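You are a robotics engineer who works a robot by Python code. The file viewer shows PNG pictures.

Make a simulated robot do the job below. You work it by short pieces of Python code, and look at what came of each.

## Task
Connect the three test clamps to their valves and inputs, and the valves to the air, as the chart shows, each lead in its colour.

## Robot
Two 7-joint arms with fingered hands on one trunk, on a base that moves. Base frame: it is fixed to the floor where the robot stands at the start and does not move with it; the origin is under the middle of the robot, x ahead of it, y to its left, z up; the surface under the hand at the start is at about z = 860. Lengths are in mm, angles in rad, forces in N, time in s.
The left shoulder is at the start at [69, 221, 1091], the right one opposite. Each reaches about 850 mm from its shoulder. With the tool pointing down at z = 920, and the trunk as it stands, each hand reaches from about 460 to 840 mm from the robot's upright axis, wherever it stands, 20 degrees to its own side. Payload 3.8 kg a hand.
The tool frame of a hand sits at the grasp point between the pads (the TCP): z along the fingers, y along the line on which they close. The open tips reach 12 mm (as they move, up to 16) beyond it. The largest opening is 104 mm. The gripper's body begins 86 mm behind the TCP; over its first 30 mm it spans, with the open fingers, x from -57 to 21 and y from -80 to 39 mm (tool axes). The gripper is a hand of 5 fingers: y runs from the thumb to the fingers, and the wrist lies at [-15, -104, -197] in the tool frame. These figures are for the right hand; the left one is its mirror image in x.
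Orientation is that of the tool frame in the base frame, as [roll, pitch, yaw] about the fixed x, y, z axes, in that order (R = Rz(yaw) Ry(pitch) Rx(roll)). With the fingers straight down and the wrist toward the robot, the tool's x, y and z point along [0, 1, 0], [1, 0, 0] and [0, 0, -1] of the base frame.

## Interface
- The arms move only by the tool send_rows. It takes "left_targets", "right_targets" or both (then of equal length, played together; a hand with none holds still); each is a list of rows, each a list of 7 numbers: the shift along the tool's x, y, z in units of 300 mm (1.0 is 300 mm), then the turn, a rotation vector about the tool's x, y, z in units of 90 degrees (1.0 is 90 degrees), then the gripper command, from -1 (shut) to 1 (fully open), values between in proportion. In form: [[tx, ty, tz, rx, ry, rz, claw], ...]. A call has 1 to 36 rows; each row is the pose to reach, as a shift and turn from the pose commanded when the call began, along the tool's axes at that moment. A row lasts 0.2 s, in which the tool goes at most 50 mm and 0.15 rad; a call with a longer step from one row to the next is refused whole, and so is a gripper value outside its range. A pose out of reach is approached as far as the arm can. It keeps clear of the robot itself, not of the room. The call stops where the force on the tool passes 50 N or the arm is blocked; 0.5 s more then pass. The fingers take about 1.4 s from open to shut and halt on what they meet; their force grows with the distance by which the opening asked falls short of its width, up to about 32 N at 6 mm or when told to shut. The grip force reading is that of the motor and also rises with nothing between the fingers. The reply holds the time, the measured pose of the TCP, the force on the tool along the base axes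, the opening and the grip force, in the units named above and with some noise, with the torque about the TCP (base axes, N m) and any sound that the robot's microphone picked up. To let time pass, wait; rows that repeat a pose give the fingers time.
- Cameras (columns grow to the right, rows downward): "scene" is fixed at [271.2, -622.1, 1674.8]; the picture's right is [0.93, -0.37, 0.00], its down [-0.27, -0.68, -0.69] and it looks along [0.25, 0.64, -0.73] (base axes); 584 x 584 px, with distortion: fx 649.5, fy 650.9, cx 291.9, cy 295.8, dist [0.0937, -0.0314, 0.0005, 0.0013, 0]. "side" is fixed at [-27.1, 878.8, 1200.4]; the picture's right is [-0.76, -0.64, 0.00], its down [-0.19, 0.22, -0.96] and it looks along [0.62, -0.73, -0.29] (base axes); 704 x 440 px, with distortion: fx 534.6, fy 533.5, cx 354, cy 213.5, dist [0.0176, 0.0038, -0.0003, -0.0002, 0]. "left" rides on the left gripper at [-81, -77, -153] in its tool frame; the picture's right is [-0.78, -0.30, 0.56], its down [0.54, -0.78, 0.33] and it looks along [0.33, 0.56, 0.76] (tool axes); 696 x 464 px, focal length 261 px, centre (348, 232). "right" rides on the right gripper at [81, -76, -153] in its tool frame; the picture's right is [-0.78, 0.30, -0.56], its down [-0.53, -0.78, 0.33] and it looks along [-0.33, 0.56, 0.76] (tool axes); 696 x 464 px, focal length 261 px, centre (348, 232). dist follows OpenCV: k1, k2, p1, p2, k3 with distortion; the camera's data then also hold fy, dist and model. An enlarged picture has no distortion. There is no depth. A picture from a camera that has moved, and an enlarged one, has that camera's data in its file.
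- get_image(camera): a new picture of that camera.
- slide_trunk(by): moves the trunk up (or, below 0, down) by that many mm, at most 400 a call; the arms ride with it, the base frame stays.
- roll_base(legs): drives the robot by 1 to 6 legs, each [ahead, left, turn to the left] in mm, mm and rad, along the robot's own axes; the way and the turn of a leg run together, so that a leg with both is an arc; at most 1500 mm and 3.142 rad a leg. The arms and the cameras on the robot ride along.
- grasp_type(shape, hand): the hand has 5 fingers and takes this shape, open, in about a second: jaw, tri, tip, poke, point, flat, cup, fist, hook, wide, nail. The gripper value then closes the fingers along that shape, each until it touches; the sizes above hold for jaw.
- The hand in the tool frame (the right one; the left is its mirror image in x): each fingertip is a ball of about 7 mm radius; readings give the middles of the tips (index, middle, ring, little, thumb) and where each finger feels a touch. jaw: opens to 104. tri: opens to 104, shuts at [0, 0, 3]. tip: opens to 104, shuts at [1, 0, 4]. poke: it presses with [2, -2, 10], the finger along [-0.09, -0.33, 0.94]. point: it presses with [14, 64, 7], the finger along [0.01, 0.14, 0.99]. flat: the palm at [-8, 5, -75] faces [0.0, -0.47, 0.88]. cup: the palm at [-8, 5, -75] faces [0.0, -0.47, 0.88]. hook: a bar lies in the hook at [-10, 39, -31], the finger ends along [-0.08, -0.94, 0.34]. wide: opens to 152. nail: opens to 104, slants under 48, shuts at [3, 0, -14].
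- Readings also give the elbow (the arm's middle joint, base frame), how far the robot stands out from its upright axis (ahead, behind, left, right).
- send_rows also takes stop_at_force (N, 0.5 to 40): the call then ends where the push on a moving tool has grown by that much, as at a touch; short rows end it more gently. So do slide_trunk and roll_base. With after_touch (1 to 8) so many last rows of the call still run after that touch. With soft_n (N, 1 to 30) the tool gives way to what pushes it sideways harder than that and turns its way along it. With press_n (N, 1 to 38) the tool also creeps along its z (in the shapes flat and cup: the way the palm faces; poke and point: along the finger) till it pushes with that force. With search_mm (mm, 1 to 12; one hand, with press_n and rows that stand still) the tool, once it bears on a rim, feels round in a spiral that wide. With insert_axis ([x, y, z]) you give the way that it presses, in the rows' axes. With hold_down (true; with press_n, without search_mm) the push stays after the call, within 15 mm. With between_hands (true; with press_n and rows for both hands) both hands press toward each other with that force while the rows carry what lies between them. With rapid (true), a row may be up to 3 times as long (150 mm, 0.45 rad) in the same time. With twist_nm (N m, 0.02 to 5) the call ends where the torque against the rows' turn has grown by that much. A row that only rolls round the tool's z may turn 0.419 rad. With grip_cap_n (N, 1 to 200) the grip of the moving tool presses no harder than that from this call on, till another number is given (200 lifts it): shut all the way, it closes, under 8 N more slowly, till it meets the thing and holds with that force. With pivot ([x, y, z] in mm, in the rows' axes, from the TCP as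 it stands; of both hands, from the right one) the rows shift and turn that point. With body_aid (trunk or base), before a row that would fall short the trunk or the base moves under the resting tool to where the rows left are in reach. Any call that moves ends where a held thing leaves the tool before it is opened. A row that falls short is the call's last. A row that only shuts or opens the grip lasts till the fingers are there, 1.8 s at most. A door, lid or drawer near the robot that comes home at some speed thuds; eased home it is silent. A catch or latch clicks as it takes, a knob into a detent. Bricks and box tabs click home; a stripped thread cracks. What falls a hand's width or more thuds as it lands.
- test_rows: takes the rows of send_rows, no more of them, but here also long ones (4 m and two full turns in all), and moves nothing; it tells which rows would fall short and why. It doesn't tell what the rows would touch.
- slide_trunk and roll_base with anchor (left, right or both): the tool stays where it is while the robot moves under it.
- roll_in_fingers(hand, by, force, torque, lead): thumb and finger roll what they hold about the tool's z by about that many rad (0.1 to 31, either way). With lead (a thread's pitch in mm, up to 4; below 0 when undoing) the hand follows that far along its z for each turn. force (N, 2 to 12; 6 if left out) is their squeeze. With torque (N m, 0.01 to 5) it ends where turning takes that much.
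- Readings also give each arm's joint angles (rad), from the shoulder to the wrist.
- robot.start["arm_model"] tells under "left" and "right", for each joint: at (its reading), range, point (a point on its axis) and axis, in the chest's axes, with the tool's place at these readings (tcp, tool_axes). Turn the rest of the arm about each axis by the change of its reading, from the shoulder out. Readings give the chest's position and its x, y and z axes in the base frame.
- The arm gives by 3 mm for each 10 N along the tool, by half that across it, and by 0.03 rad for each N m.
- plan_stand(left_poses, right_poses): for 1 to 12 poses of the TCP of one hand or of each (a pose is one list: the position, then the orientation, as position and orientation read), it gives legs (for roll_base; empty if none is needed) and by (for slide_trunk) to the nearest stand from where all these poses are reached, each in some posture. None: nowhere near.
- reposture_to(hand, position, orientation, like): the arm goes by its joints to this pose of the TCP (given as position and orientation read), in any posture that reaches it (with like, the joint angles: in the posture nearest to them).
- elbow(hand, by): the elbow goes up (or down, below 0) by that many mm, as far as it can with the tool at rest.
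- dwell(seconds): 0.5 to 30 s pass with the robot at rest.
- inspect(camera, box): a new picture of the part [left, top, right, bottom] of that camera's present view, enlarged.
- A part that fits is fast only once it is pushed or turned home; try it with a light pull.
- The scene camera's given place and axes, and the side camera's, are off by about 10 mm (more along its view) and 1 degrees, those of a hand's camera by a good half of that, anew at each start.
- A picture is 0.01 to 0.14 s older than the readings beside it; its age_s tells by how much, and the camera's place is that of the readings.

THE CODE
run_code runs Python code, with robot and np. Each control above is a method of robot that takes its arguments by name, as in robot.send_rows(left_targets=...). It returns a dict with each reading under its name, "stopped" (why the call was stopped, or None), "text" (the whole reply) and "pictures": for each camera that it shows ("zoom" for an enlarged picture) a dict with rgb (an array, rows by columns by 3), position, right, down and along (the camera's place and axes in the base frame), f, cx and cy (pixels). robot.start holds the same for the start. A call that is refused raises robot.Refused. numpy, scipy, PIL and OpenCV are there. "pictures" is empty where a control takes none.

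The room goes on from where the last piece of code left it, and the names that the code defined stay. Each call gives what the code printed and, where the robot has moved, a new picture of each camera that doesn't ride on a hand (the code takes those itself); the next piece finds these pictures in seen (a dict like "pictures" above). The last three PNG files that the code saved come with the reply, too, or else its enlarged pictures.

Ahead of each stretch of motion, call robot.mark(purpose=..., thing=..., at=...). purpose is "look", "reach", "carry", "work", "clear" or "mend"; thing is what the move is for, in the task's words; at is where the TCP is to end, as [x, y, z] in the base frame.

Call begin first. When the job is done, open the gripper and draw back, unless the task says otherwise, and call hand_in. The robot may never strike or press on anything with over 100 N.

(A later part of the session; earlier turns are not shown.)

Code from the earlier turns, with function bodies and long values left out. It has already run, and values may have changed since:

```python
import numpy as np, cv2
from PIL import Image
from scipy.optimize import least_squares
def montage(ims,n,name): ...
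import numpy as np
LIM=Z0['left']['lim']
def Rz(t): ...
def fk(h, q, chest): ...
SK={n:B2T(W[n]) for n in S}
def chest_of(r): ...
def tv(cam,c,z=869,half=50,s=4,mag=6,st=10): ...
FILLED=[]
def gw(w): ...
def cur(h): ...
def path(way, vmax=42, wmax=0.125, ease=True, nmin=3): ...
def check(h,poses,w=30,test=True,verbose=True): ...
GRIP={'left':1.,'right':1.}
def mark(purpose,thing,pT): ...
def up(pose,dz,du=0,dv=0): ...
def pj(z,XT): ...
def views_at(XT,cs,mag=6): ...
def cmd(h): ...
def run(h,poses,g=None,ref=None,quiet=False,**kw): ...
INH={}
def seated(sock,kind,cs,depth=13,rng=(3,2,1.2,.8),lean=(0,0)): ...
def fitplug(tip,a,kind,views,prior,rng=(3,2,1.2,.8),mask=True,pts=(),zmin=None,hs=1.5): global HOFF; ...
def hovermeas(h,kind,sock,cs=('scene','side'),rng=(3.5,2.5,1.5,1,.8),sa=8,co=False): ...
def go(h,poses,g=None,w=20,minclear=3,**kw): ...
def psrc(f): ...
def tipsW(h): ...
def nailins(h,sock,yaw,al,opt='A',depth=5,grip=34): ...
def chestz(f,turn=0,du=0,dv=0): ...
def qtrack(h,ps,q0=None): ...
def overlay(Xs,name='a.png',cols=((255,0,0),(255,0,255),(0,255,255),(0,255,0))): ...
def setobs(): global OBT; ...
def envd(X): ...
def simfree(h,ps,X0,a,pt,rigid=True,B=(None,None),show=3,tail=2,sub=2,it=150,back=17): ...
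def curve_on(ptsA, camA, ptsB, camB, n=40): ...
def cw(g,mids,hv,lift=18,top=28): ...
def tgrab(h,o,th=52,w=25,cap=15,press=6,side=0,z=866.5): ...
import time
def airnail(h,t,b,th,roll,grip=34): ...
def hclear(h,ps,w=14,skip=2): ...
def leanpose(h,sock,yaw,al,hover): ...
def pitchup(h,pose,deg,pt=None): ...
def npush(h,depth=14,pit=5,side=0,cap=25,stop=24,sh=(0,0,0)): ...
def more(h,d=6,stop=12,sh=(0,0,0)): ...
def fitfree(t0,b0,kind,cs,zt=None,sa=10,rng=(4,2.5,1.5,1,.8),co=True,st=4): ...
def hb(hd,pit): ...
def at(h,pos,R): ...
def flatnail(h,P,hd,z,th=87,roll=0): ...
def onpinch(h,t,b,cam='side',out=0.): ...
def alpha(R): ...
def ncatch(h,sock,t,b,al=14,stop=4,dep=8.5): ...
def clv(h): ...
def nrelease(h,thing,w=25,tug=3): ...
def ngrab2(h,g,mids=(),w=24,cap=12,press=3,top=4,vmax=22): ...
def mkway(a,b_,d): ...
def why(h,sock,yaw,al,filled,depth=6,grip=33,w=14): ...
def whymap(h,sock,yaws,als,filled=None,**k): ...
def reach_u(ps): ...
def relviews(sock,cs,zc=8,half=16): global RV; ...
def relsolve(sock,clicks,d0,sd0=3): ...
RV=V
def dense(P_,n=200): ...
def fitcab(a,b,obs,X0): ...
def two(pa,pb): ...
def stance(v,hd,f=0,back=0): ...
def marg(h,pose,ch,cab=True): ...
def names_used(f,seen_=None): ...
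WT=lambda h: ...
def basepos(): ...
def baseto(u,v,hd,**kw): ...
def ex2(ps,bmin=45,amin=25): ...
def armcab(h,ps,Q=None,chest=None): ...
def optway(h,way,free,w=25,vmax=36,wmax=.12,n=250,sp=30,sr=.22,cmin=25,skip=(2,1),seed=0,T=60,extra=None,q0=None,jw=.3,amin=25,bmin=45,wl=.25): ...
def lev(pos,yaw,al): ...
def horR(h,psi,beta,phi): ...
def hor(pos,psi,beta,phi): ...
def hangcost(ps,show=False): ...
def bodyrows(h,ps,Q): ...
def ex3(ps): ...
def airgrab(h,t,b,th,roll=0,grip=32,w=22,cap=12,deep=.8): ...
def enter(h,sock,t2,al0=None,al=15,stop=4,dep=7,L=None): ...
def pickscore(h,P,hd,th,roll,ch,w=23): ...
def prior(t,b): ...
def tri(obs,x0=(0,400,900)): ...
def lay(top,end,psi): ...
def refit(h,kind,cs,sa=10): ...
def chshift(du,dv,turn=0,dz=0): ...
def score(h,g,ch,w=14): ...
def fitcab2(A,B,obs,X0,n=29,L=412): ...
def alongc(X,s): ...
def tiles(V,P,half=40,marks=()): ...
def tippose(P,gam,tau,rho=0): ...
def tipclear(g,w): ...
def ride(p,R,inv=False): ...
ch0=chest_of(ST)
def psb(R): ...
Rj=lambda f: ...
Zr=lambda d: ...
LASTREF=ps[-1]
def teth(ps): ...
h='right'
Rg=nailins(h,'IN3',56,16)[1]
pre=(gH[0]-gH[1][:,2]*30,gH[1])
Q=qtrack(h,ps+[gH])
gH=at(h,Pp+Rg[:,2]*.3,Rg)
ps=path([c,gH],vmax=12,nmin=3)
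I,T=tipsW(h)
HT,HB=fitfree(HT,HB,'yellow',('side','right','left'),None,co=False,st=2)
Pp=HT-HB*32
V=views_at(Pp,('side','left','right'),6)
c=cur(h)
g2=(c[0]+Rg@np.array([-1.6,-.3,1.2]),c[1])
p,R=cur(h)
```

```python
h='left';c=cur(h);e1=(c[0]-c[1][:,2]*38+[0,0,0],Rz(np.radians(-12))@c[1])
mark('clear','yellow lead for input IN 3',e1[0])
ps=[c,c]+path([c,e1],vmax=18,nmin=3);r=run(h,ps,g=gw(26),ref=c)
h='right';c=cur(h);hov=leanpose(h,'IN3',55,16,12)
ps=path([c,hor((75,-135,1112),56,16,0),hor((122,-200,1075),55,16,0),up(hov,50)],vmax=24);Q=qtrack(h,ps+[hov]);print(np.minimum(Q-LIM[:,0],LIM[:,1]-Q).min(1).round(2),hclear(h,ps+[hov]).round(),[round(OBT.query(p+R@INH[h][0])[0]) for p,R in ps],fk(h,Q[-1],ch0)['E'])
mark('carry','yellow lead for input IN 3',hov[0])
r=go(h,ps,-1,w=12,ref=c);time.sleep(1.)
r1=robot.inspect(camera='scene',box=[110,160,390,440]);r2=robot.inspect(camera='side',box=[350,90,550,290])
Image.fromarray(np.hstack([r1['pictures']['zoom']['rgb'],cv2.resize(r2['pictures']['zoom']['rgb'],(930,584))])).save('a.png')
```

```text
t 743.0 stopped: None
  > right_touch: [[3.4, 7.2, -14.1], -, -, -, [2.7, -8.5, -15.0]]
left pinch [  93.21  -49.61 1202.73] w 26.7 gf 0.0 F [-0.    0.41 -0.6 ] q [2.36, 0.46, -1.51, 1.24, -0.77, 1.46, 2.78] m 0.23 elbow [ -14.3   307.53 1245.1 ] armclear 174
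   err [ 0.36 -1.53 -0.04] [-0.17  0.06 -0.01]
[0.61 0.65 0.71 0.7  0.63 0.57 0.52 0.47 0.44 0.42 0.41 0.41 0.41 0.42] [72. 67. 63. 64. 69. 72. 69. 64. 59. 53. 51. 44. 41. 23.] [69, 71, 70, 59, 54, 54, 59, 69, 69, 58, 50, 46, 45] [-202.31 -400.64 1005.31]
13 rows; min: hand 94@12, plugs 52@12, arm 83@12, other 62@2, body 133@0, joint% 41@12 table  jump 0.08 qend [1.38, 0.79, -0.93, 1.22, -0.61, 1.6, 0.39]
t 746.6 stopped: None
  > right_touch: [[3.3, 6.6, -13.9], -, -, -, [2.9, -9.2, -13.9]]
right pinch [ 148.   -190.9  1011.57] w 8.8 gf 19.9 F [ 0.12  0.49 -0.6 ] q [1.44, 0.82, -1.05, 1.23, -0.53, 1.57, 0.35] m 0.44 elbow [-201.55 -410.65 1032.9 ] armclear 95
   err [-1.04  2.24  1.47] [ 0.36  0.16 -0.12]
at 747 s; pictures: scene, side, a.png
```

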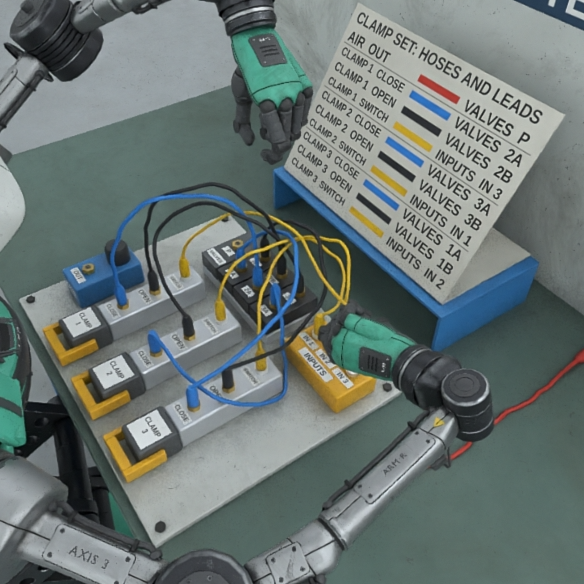

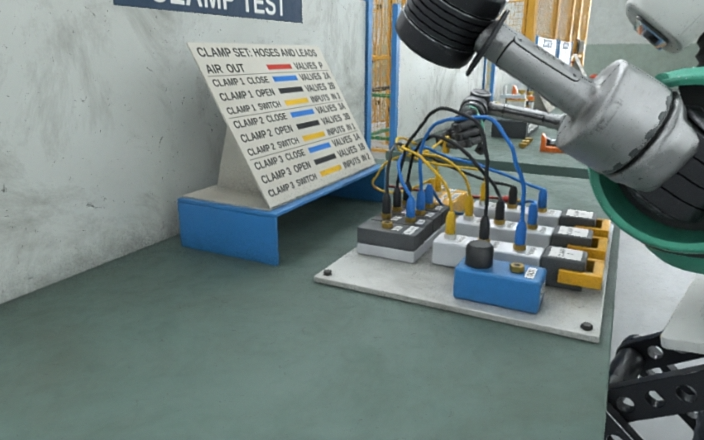

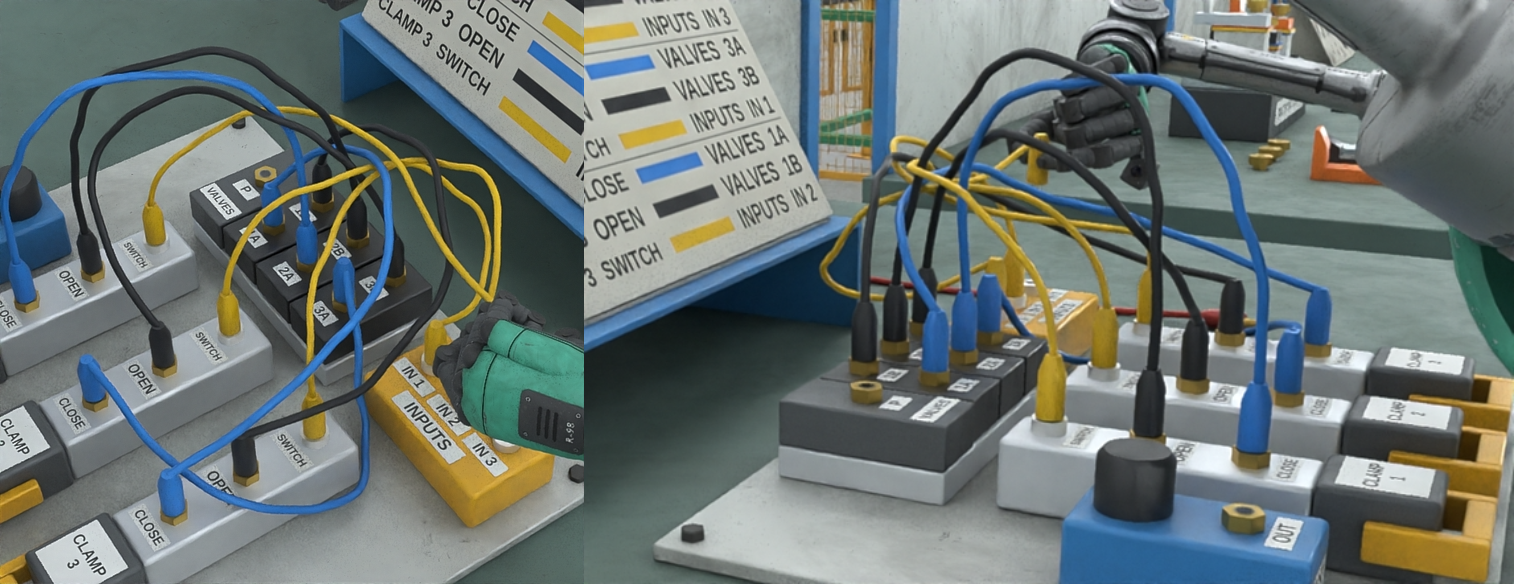

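```python
c=cur(h);ps=path([c,hov],vmax=16);r=go(h,ps,-1,w=12,ref=c);time.sleep(1.2)
t,b=hovermeas(h,'yellow','IN3',cs=('side','left'),co=True);relviews('IN3',('side','left','right'),zc=6,half=14)
```

```text
6 rows; min: hand 44@5, plugs 22@5, arm 75@5, other 182@0, body 248@5, joint% 44@5 table  jump 0.02 qend [1.35, 0.8, -1.05, 1.2, -0.57, 1.57, 0.25]
t 748.1 stopped: None
  > right_touch: [[3.6, 6.7, -14.5], -, -, -, [3.4, -8.5, -14.6]]
right pinch [ 149.83 -192.27  959.07] w 8.8 gf 19.7 F [-0.53 -0.08 -0.2 ] q [1.36, 0.8, -1.07, 1.2, -0.56, 1.56, 0.24] m 0.44 elbow [-202.08 -406.09 1012.2 ] armclear 76
   err [ 0.79  0.86 -1.03] [ 0.11 -0.29  0.05]
in hand: theta 80.0 skew -6.1 pinch from tip 32.0 lateral -1.0 outward 0.4
tip-socket [ 1.52 -3.89 11.27] lean [ 1.86 -8.21] edges [17, 7, 26] sd [0.52 1.59 0.45 0.56 0.73] [array([ 0.8 ,  1.31, -0.51]), array([-1.87, -1.35, -1.74])]
at 748 s; pictures: scene, side, m.png, a.png
```

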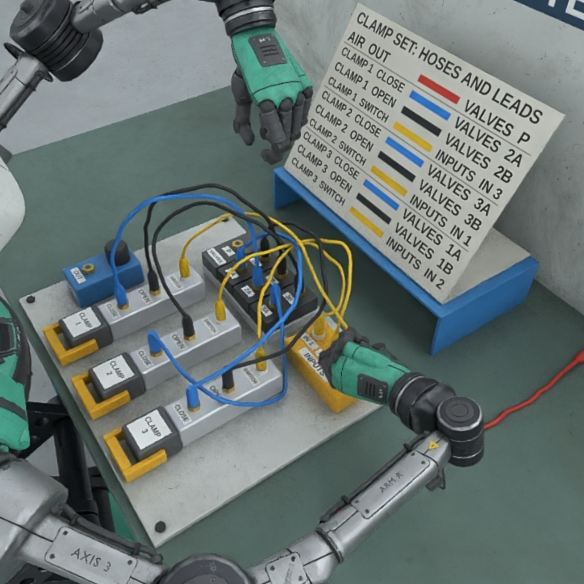

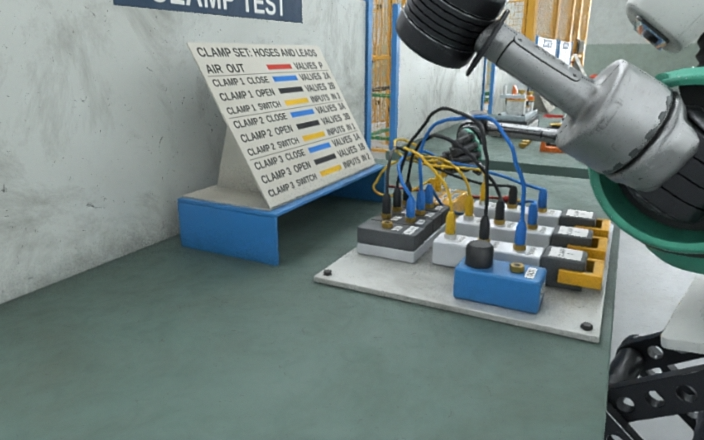

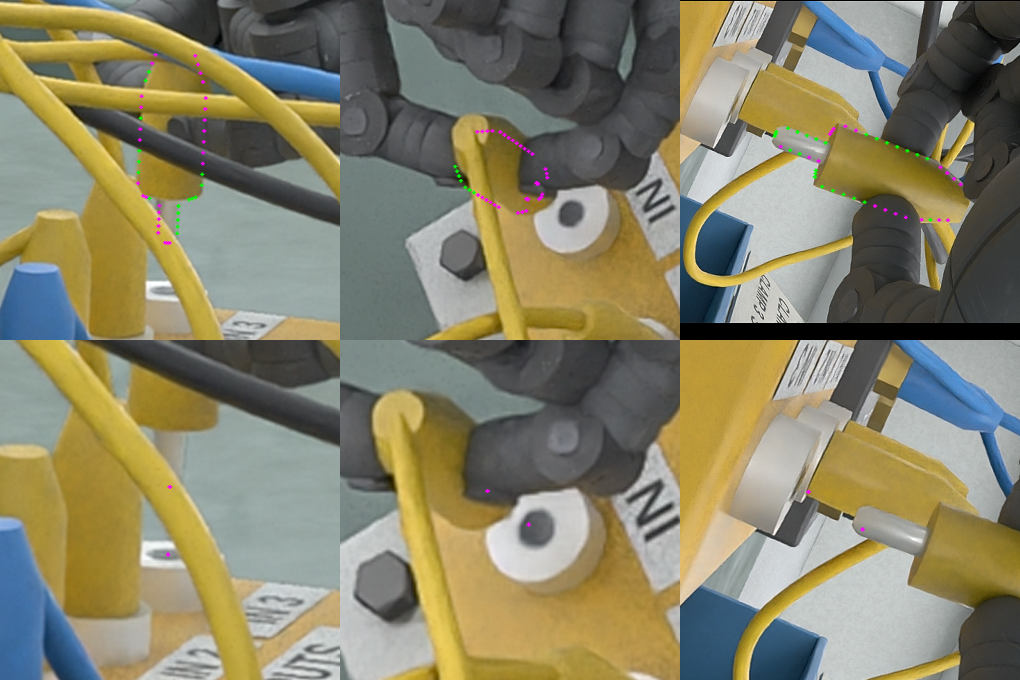

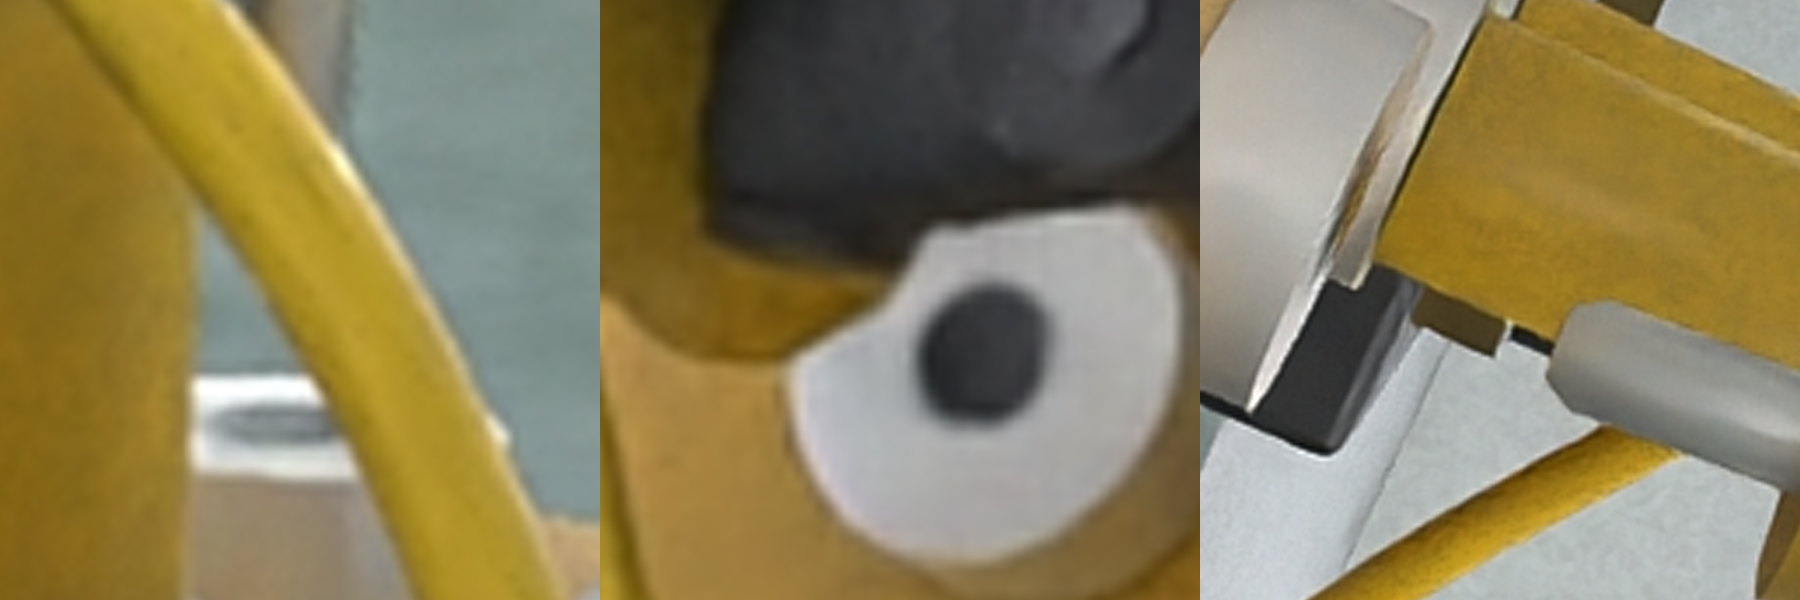

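```python
relviews('IN3',('side','left','right'),zc=30,half=38);I,T=tipsW(h);print((I+T)/2-SK['IN3'])
```

```text
[-0.56  0.94 42.9 ]
at 748 s; pictures: a.png
```

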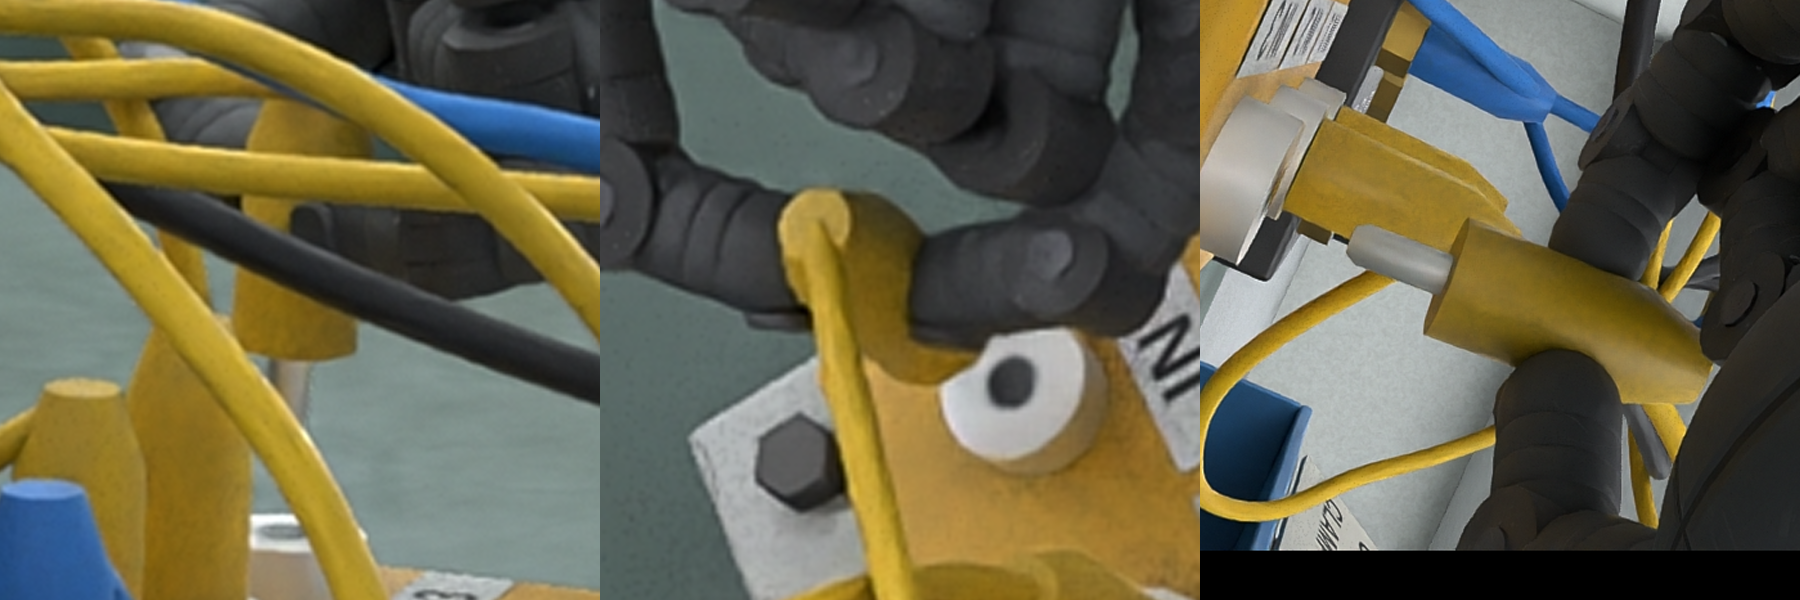

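```python
def plugsolve(sock,obs,d0,b0):
    S0=SK[sock];I,T=tipsW(h);m=(I+T)/2
    def un(x):b=np.r_[x[3:],-1];return S0+x[:3],b/np.linalg.norm(b)
    def r(x):
        t,b=un(x);o=[]
        for z,(ho,pts) in zip(RV,obs):
            for s,uv,w in pts:o.append(((pj(z,t-b*s)[0]-pj(z,S0)[0])*z['_c'][1]-(np.array(uv)-ho))/3*np.array(w))
        d=m-t;o.append((d-b*(d@b))/2);return np.concatenate(o)
    s=least_squares(r,np.r_[d0,b0]);t,b=un(s.x);print('tip',t-S0,'lean',np.degrees(b[:2]),'sd',np.sqrt(np.diag(np.linalg.inv(s.jac.T@s.jac)))[:3],'res',s.fun.round(1),'L',(t-m)@b);return t,b
t2,b2=plugsolve('IN3',[((279,531),[(13,(294,350),(1,1)),(36,(308,170),(1,.1)),(9,(288,380),(1,.1))]),((1011,382),[(51,(815,224),(.7,.7)),(13,(922,324),(.6,.6))]),((1268,197),[(0,(1350,246),(1,1)),(13,(1448,281),(1,1))])],np.array([1,-3,11.]),[0,-.1])
```

```text
tip [ 0.98 -1.63 11.59] lean [ 3.81 -4.97] sd [0.24 0.7  0.23] res [-1.4 -3.  -0.5 -0.1 -0.4 -0.3  0.5 -0.3  1.1 -1.4 -0.7 -0.9 -1.4 -1.3  0.3 -0.1  0. ] L 31.451416244913755
at 748 s; pictures: none, as the robot has not moved
```

```python
mark('work','yellow lead into input IN 3',SK['IN3']+[0,0,22])
r=enter(h,'IN3',t2,al0=15,al=15.5,stop=4.5)
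relviews('IN3',('side','left','right'),zc=10,half=20)
```

```text
L 31.5 lean now [ 2.8 -4.7] at entry [ 3.2 -4.1]
clear [21. 20. 20. 19. 19. 19. 19. 20. 20. 20. 19.]
t 751.3 stopped: stopped in row 11 (right hand): the force on the tool changed by as much as was asked; the commanded pose now lies on the row's line, as far along as the tool got
  > right_touch: [[4.6, 7.1, -13.6], -, -, -, [2.4, -8.7, -15.1]]
right pinch [ 149.4  -194.85  942.37] w 8.7 gf 19.6 F [-1.24  0.82  1.6 ] q [1.34, 0.79, -1.07, 1.18, -0.57, 1.57, 0.21] m 0.44 elbow [-204.36 -401.11 1010.6 ] armclear 71
   err [-0.99 -1.64  1.68] [-0.2   0.14  0.  ]
pinch over socket [-1.53 -1.28 25.74]
at 751 s; pictures: scene, side, a.png
```

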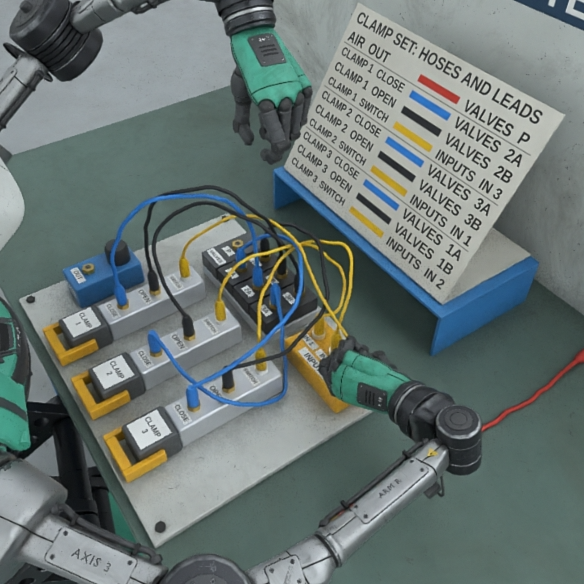

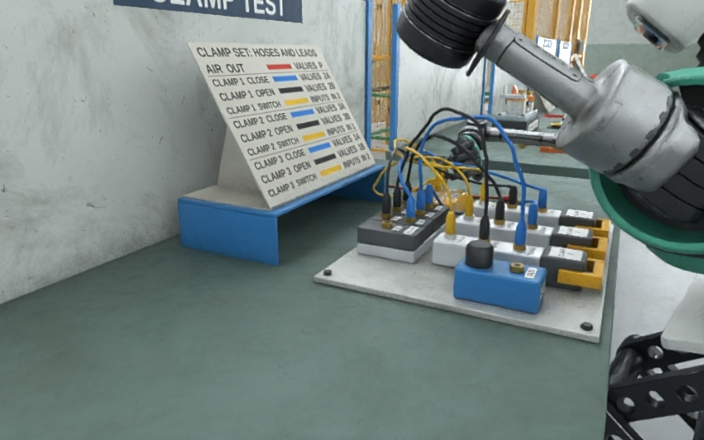

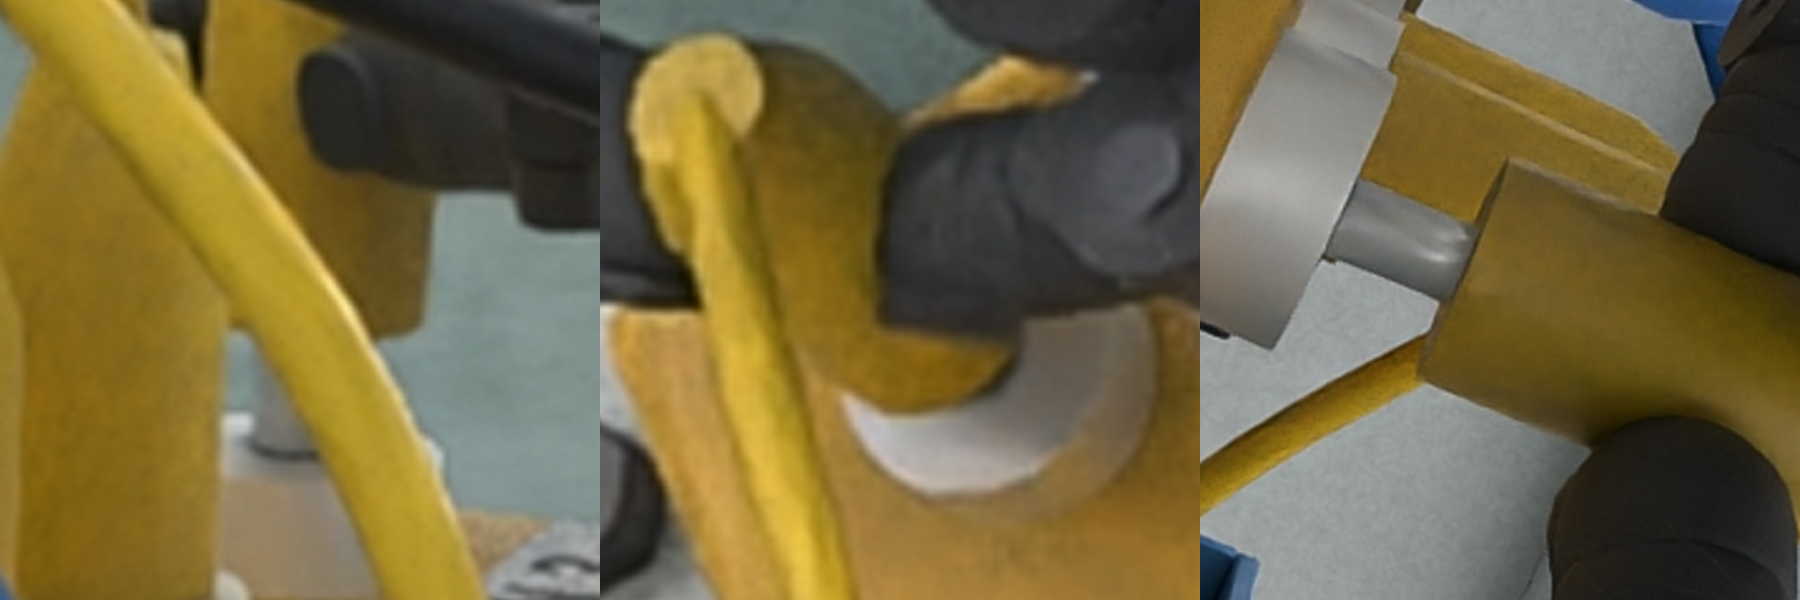

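```python
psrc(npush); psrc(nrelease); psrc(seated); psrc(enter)
print(h, FILLED)
print(cur('right')); print(cmd('right'))
print(LASTREF)
```

```text
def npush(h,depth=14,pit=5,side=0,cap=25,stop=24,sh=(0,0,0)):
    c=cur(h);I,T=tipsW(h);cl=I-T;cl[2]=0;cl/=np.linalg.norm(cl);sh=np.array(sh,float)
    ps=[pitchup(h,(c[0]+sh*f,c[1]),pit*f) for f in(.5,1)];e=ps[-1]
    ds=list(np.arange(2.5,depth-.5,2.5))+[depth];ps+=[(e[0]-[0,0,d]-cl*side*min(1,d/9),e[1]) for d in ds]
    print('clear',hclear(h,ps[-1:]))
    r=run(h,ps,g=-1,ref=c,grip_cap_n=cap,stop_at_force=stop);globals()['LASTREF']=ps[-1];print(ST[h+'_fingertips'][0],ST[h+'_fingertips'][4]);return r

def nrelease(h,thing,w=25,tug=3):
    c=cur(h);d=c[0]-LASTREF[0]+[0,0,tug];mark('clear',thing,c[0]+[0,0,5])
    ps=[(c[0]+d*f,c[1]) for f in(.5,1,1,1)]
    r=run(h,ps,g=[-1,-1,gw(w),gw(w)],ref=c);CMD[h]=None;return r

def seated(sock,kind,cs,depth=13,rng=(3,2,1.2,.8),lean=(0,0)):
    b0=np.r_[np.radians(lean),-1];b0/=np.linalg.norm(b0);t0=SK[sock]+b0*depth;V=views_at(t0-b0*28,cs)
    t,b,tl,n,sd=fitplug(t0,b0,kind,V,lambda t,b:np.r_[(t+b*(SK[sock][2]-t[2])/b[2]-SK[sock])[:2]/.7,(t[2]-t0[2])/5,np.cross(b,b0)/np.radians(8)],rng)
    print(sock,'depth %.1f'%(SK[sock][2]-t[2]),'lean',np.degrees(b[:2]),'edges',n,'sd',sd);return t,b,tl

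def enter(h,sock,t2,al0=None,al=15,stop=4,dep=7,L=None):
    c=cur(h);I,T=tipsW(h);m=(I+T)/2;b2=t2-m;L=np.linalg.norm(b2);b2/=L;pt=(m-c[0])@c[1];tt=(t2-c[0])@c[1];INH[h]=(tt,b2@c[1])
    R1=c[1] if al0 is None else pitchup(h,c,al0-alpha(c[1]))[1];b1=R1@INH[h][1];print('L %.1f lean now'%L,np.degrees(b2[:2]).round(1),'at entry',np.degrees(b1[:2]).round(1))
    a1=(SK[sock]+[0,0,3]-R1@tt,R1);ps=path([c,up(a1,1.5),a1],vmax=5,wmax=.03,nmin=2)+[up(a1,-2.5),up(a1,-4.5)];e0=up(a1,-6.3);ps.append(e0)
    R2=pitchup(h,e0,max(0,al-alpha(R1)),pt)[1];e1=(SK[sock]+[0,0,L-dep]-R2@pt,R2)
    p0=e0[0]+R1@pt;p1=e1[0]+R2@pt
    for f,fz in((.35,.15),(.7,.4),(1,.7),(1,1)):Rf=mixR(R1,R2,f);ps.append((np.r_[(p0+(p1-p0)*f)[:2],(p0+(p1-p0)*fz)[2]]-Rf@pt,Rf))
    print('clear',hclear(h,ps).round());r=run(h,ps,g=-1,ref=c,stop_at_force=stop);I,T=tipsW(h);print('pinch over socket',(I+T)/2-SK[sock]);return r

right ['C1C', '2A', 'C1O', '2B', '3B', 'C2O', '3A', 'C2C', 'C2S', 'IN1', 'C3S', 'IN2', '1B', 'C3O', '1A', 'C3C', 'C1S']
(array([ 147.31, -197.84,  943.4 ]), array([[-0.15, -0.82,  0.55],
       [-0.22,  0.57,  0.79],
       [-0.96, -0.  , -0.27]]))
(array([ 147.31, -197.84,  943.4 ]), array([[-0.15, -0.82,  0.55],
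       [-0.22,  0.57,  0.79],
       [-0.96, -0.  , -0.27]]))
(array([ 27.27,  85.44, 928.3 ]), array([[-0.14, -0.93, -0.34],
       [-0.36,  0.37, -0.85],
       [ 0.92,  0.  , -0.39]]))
at 751 s; pictures: none, as the robot has not moved
```

```python
h='right'
mark('work','yellow lead into input IN 3',cur(h)[0]-[0,0,14])
r=npush(h,16.5,4,side=1.8,stop=22,sh=(1,0.8,0))
print(r['text'][:600])
I_,T_=tipsW(h);print((I_+T_)/2-SK['IN3'])
```

```text
clear [6.07]
t 753.5 stopped: None
  > right_touch: [[2.8, 7.1, -13.9], -, -, -, [2.1, -8.3, -15.4]]
  > heard: snap
right pinch [ 150.79 -194.13  932.63] w 8.3 gf 24.9 F [-1.98  2.44 13.  ] q [1.36, 0.78, -1.1, 1.16, -0.61, 1.57, 0.24] m 0.43 elbow [-197.09 -400.83 1011.9 ] armclear 74
   err [-0.92  1.2   8.  ] [ 0.26 -0.01 -0.15]
[3.0, 11.7, -13.9] [2.8, -13.3, -15.9]
time: 753.5
left_position: [476.6, 22.6, 1207.3]
left_orientation: [3.128, 0.115, 0.204]
left_ft_force: [-0.1, 0.0, -0.4]
left_ft_torque: [0.03, -0.04, 0.0]
left_width: 26.7
left_grip_force: 0.1
left_shape: nail
left_fingertips: [[-2.0, 21.5, -14.3], [9.1, -4.0, -47.4], [25.0, -7.0, -55.2], [36.0, -8.1, -62.5], [-1.8, -21.0, -14.4]]
left_joint angles: [2.361, 0.457, -1.508, 1.239, -0.771, 1.463, 2.777]
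left_elbow: [287.5, 343.7, 1243.2]
right_position: [567.2, -107.8, 933.9]
right_orientation: [-3.14, 1.23, -1.942]
right_ft_force: [-2.5, 1.9, 13.0]
right_ft_torque: [-0.11, 0.16, -0.05]
right_w
[-0.67 -0.55 17.57]
at 753 s; pictures: scene, side
```

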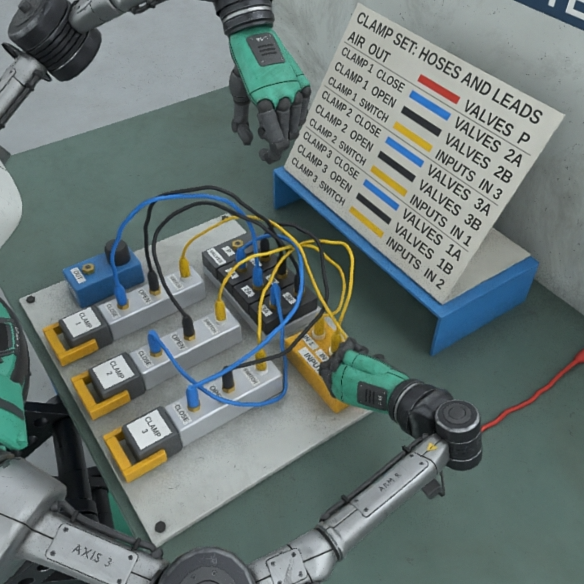

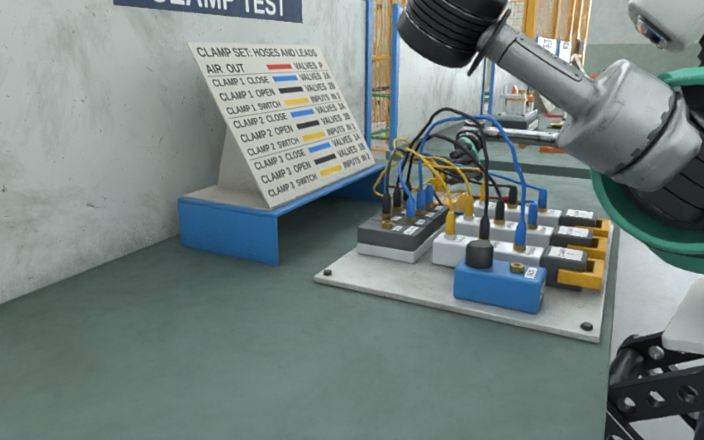

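```python
r=nrelease(h,'yellow lead in input IN 3',w=21,tug=2.5); FILLED.append('IN3')
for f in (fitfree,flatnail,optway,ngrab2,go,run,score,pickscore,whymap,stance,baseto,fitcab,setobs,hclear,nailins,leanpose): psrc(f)
```

```text
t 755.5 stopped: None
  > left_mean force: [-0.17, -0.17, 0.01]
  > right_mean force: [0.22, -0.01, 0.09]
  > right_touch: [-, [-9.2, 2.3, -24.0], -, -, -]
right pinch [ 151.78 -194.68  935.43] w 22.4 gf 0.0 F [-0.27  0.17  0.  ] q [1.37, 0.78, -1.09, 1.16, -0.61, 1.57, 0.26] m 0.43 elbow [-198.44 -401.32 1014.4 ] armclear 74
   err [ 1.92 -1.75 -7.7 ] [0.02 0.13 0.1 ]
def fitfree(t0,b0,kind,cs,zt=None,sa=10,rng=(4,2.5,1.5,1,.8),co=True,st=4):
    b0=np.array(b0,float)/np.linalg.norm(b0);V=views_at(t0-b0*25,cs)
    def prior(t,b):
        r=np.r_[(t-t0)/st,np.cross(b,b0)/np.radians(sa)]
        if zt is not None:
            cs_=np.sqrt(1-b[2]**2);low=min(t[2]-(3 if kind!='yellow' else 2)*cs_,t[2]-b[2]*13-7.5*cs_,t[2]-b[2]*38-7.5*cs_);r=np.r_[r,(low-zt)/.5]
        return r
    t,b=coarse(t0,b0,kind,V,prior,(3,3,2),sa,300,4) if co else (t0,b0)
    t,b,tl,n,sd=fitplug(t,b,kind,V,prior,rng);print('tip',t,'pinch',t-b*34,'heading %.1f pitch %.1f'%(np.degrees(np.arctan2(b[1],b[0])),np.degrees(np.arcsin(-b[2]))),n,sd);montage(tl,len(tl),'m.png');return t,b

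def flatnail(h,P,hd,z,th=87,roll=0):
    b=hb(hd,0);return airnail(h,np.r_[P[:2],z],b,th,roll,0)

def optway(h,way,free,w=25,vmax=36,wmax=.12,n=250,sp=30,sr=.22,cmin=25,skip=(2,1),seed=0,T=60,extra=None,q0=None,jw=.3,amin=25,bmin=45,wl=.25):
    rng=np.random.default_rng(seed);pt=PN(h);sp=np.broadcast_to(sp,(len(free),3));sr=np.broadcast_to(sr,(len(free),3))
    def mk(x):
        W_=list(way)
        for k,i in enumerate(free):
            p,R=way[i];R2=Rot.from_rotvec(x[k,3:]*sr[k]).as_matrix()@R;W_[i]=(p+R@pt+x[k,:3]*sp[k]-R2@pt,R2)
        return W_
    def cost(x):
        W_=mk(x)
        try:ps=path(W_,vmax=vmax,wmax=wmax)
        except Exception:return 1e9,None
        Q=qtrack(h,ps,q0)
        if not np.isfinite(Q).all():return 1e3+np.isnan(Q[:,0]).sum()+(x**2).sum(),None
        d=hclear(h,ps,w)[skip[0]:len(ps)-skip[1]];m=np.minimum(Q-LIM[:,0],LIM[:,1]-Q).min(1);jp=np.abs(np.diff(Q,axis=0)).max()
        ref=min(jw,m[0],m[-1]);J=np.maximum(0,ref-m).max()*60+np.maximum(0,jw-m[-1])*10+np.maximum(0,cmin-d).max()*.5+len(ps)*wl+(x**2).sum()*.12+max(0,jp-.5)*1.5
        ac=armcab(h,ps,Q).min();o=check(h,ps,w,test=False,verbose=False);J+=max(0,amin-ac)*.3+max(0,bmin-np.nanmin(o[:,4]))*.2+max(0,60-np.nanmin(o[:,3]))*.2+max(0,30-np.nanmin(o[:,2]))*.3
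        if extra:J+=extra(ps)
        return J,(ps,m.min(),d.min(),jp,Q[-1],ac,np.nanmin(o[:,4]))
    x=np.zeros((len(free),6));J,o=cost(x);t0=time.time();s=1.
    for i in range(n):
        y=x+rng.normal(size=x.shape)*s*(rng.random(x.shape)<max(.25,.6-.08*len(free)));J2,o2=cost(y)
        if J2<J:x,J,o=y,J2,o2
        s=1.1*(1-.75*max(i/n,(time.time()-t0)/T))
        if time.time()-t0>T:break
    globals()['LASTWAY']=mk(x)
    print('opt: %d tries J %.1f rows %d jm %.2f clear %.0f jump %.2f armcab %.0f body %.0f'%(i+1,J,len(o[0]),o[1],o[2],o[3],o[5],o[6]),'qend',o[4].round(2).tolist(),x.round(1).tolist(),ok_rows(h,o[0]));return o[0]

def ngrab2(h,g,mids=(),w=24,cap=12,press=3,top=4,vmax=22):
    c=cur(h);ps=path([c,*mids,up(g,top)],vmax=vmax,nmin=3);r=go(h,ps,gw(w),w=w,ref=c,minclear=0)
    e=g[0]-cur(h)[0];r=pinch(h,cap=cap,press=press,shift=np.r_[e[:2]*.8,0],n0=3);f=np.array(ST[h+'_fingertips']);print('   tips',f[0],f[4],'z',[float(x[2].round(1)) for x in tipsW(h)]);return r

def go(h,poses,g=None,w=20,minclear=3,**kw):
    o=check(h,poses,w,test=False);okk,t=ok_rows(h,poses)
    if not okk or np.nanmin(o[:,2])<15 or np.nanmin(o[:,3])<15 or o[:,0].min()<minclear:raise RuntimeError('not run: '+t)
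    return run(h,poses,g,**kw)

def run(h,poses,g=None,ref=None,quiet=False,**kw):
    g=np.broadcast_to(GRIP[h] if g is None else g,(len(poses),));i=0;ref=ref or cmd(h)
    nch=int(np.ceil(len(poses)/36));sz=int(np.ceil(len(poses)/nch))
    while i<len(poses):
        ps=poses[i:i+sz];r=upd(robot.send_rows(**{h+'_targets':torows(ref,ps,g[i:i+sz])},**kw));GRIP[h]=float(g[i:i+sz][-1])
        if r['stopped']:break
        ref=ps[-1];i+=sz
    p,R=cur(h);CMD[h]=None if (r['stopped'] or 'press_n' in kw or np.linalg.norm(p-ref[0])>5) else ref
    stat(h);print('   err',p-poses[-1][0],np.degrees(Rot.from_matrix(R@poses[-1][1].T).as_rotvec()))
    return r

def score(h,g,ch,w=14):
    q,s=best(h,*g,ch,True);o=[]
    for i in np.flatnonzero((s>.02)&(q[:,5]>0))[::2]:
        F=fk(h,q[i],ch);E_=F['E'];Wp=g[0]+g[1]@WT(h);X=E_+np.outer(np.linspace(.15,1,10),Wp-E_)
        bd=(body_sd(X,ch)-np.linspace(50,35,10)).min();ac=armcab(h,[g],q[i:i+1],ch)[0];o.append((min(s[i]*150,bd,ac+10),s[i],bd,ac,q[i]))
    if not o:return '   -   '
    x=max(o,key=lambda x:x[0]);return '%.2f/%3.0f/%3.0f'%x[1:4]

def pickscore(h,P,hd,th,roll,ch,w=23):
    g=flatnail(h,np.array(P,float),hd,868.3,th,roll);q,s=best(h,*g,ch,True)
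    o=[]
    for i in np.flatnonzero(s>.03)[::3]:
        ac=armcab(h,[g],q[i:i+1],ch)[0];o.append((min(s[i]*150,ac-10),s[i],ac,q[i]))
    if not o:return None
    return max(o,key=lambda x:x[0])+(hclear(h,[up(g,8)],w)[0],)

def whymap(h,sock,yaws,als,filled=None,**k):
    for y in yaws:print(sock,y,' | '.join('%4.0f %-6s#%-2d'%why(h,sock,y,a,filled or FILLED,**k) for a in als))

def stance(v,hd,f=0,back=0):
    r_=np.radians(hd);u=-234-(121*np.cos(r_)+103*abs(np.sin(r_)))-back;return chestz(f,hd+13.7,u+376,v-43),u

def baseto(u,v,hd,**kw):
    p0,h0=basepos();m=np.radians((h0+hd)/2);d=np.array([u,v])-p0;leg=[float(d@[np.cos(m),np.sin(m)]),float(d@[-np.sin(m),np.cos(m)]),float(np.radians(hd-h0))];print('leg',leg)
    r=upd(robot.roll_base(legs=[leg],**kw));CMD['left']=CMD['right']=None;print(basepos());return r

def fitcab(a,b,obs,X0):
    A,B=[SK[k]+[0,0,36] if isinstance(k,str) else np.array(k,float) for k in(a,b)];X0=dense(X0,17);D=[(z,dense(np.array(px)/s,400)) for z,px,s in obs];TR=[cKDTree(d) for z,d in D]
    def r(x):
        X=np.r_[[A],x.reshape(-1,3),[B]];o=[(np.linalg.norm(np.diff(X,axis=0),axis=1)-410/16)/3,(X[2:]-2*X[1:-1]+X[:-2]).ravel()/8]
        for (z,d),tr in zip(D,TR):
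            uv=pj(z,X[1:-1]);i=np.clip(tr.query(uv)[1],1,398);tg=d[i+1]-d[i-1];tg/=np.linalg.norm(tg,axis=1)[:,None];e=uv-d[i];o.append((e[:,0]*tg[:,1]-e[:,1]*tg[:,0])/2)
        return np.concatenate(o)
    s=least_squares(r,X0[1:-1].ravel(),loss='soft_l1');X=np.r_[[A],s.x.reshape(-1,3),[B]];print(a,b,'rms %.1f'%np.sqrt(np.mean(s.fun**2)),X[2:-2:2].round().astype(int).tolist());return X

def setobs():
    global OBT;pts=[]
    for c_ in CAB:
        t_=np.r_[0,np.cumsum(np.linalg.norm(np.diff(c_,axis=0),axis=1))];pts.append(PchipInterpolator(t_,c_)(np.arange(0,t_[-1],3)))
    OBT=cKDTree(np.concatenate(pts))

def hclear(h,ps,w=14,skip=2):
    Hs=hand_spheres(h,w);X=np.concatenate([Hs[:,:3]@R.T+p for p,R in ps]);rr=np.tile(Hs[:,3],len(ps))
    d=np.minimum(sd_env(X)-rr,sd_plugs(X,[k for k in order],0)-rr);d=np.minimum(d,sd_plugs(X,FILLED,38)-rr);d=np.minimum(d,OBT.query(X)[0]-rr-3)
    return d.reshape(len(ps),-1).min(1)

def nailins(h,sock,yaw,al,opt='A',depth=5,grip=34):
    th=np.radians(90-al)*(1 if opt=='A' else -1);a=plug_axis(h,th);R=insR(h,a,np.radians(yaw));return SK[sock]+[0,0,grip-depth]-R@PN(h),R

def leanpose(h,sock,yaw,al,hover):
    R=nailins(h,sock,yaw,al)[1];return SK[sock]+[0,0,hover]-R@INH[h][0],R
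at 756 s; pictures: scene, side
```

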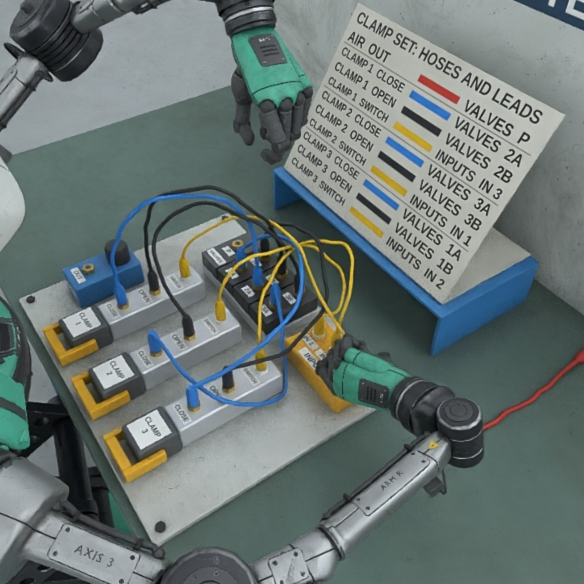

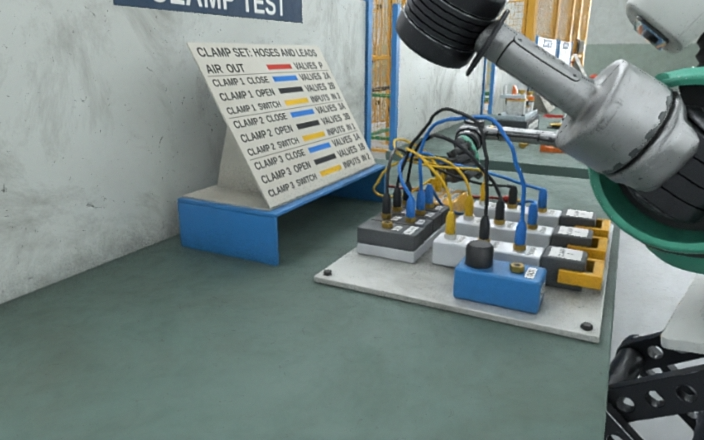

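```python
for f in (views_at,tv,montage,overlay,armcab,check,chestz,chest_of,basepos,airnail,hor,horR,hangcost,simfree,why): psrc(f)
zr=robot.get_image(camera='right')['pictures']['right']; zl=robot.get_image(camera='left')['pictures']['left']
from PIL import Image
Image.fromarray(zr['rgb']).resize((1392,928)).save('r.png');Image.fromarray(zl['rgb']).resize((1392,928)).save('l.png')
```

```text
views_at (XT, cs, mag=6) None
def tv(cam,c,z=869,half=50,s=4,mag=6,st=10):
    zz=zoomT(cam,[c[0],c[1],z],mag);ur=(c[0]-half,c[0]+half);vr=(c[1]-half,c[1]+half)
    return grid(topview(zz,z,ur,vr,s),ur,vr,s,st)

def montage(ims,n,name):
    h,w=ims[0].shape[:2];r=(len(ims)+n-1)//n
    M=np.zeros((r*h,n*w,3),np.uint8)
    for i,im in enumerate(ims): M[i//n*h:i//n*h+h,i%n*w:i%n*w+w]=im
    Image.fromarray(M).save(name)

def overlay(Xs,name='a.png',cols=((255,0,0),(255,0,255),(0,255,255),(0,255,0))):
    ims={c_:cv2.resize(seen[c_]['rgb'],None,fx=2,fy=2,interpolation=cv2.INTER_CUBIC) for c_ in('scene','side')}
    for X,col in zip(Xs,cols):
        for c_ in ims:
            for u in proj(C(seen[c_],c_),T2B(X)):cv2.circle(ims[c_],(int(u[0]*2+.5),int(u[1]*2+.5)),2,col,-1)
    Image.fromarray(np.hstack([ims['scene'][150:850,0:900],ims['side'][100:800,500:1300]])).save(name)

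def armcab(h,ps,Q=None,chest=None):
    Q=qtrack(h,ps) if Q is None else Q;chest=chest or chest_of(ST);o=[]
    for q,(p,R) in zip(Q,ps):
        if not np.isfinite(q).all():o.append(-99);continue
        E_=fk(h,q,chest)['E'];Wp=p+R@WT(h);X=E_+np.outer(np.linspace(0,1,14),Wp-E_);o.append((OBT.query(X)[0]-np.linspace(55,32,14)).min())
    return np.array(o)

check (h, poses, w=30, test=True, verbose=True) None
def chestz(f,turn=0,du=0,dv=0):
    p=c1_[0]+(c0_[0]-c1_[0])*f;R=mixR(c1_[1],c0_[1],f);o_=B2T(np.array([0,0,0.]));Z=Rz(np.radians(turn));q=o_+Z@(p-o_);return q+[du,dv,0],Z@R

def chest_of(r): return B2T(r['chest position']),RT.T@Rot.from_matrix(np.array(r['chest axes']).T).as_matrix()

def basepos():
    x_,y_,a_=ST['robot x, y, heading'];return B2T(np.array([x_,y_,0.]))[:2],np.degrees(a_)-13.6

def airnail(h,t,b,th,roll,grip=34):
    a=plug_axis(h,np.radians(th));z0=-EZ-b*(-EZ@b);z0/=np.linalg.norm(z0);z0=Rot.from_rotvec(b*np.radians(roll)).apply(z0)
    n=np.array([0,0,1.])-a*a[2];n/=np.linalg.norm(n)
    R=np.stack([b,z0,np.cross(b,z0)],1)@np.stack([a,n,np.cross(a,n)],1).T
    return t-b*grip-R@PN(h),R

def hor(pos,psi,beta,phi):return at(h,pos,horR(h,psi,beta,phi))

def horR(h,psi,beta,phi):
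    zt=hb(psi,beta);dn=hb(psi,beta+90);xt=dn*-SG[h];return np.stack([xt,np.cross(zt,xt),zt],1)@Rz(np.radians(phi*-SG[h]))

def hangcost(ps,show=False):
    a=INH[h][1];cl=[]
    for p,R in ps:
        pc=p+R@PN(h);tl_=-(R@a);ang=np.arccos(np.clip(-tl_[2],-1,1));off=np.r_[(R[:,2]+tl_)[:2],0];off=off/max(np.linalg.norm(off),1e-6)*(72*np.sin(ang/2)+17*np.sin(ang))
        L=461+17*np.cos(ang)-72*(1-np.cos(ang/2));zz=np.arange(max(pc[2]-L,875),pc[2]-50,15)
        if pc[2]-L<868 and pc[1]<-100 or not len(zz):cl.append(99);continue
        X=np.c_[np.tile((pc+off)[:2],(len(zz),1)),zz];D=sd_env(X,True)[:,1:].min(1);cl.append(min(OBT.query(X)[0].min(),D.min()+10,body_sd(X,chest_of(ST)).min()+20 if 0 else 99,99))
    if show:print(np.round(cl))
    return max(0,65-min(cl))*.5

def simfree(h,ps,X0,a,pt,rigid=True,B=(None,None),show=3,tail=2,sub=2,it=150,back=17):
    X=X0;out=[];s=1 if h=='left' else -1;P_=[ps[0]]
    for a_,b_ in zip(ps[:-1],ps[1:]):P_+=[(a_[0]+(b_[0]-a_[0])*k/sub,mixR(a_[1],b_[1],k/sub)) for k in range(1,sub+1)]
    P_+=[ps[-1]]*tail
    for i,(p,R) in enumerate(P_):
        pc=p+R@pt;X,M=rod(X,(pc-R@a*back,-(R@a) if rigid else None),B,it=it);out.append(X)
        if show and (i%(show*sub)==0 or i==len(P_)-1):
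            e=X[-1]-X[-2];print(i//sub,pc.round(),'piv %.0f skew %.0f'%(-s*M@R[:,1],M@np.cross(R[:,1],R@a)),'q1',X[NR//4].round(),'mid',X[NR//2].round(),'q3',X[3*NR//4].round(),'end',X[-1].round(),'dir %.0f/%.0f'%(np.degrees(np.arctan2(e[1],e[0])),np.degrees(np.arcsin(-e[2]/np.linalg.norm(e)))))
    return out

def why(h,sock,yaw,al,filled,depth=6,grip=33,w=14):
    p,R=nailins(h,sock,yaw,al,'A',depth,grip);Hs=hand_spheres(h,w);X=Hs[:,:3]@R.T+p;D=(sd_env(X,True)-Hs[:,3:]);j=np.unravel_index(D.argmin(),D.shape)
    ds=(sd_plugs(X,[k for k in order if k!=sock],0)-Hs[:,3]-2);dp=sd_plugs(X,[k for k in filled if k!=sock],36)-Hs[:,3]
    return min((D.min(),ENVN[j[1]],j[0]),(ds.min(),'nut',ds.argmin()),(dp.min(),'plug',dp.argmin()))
at 756 s; pictures: r.png, l.png
```

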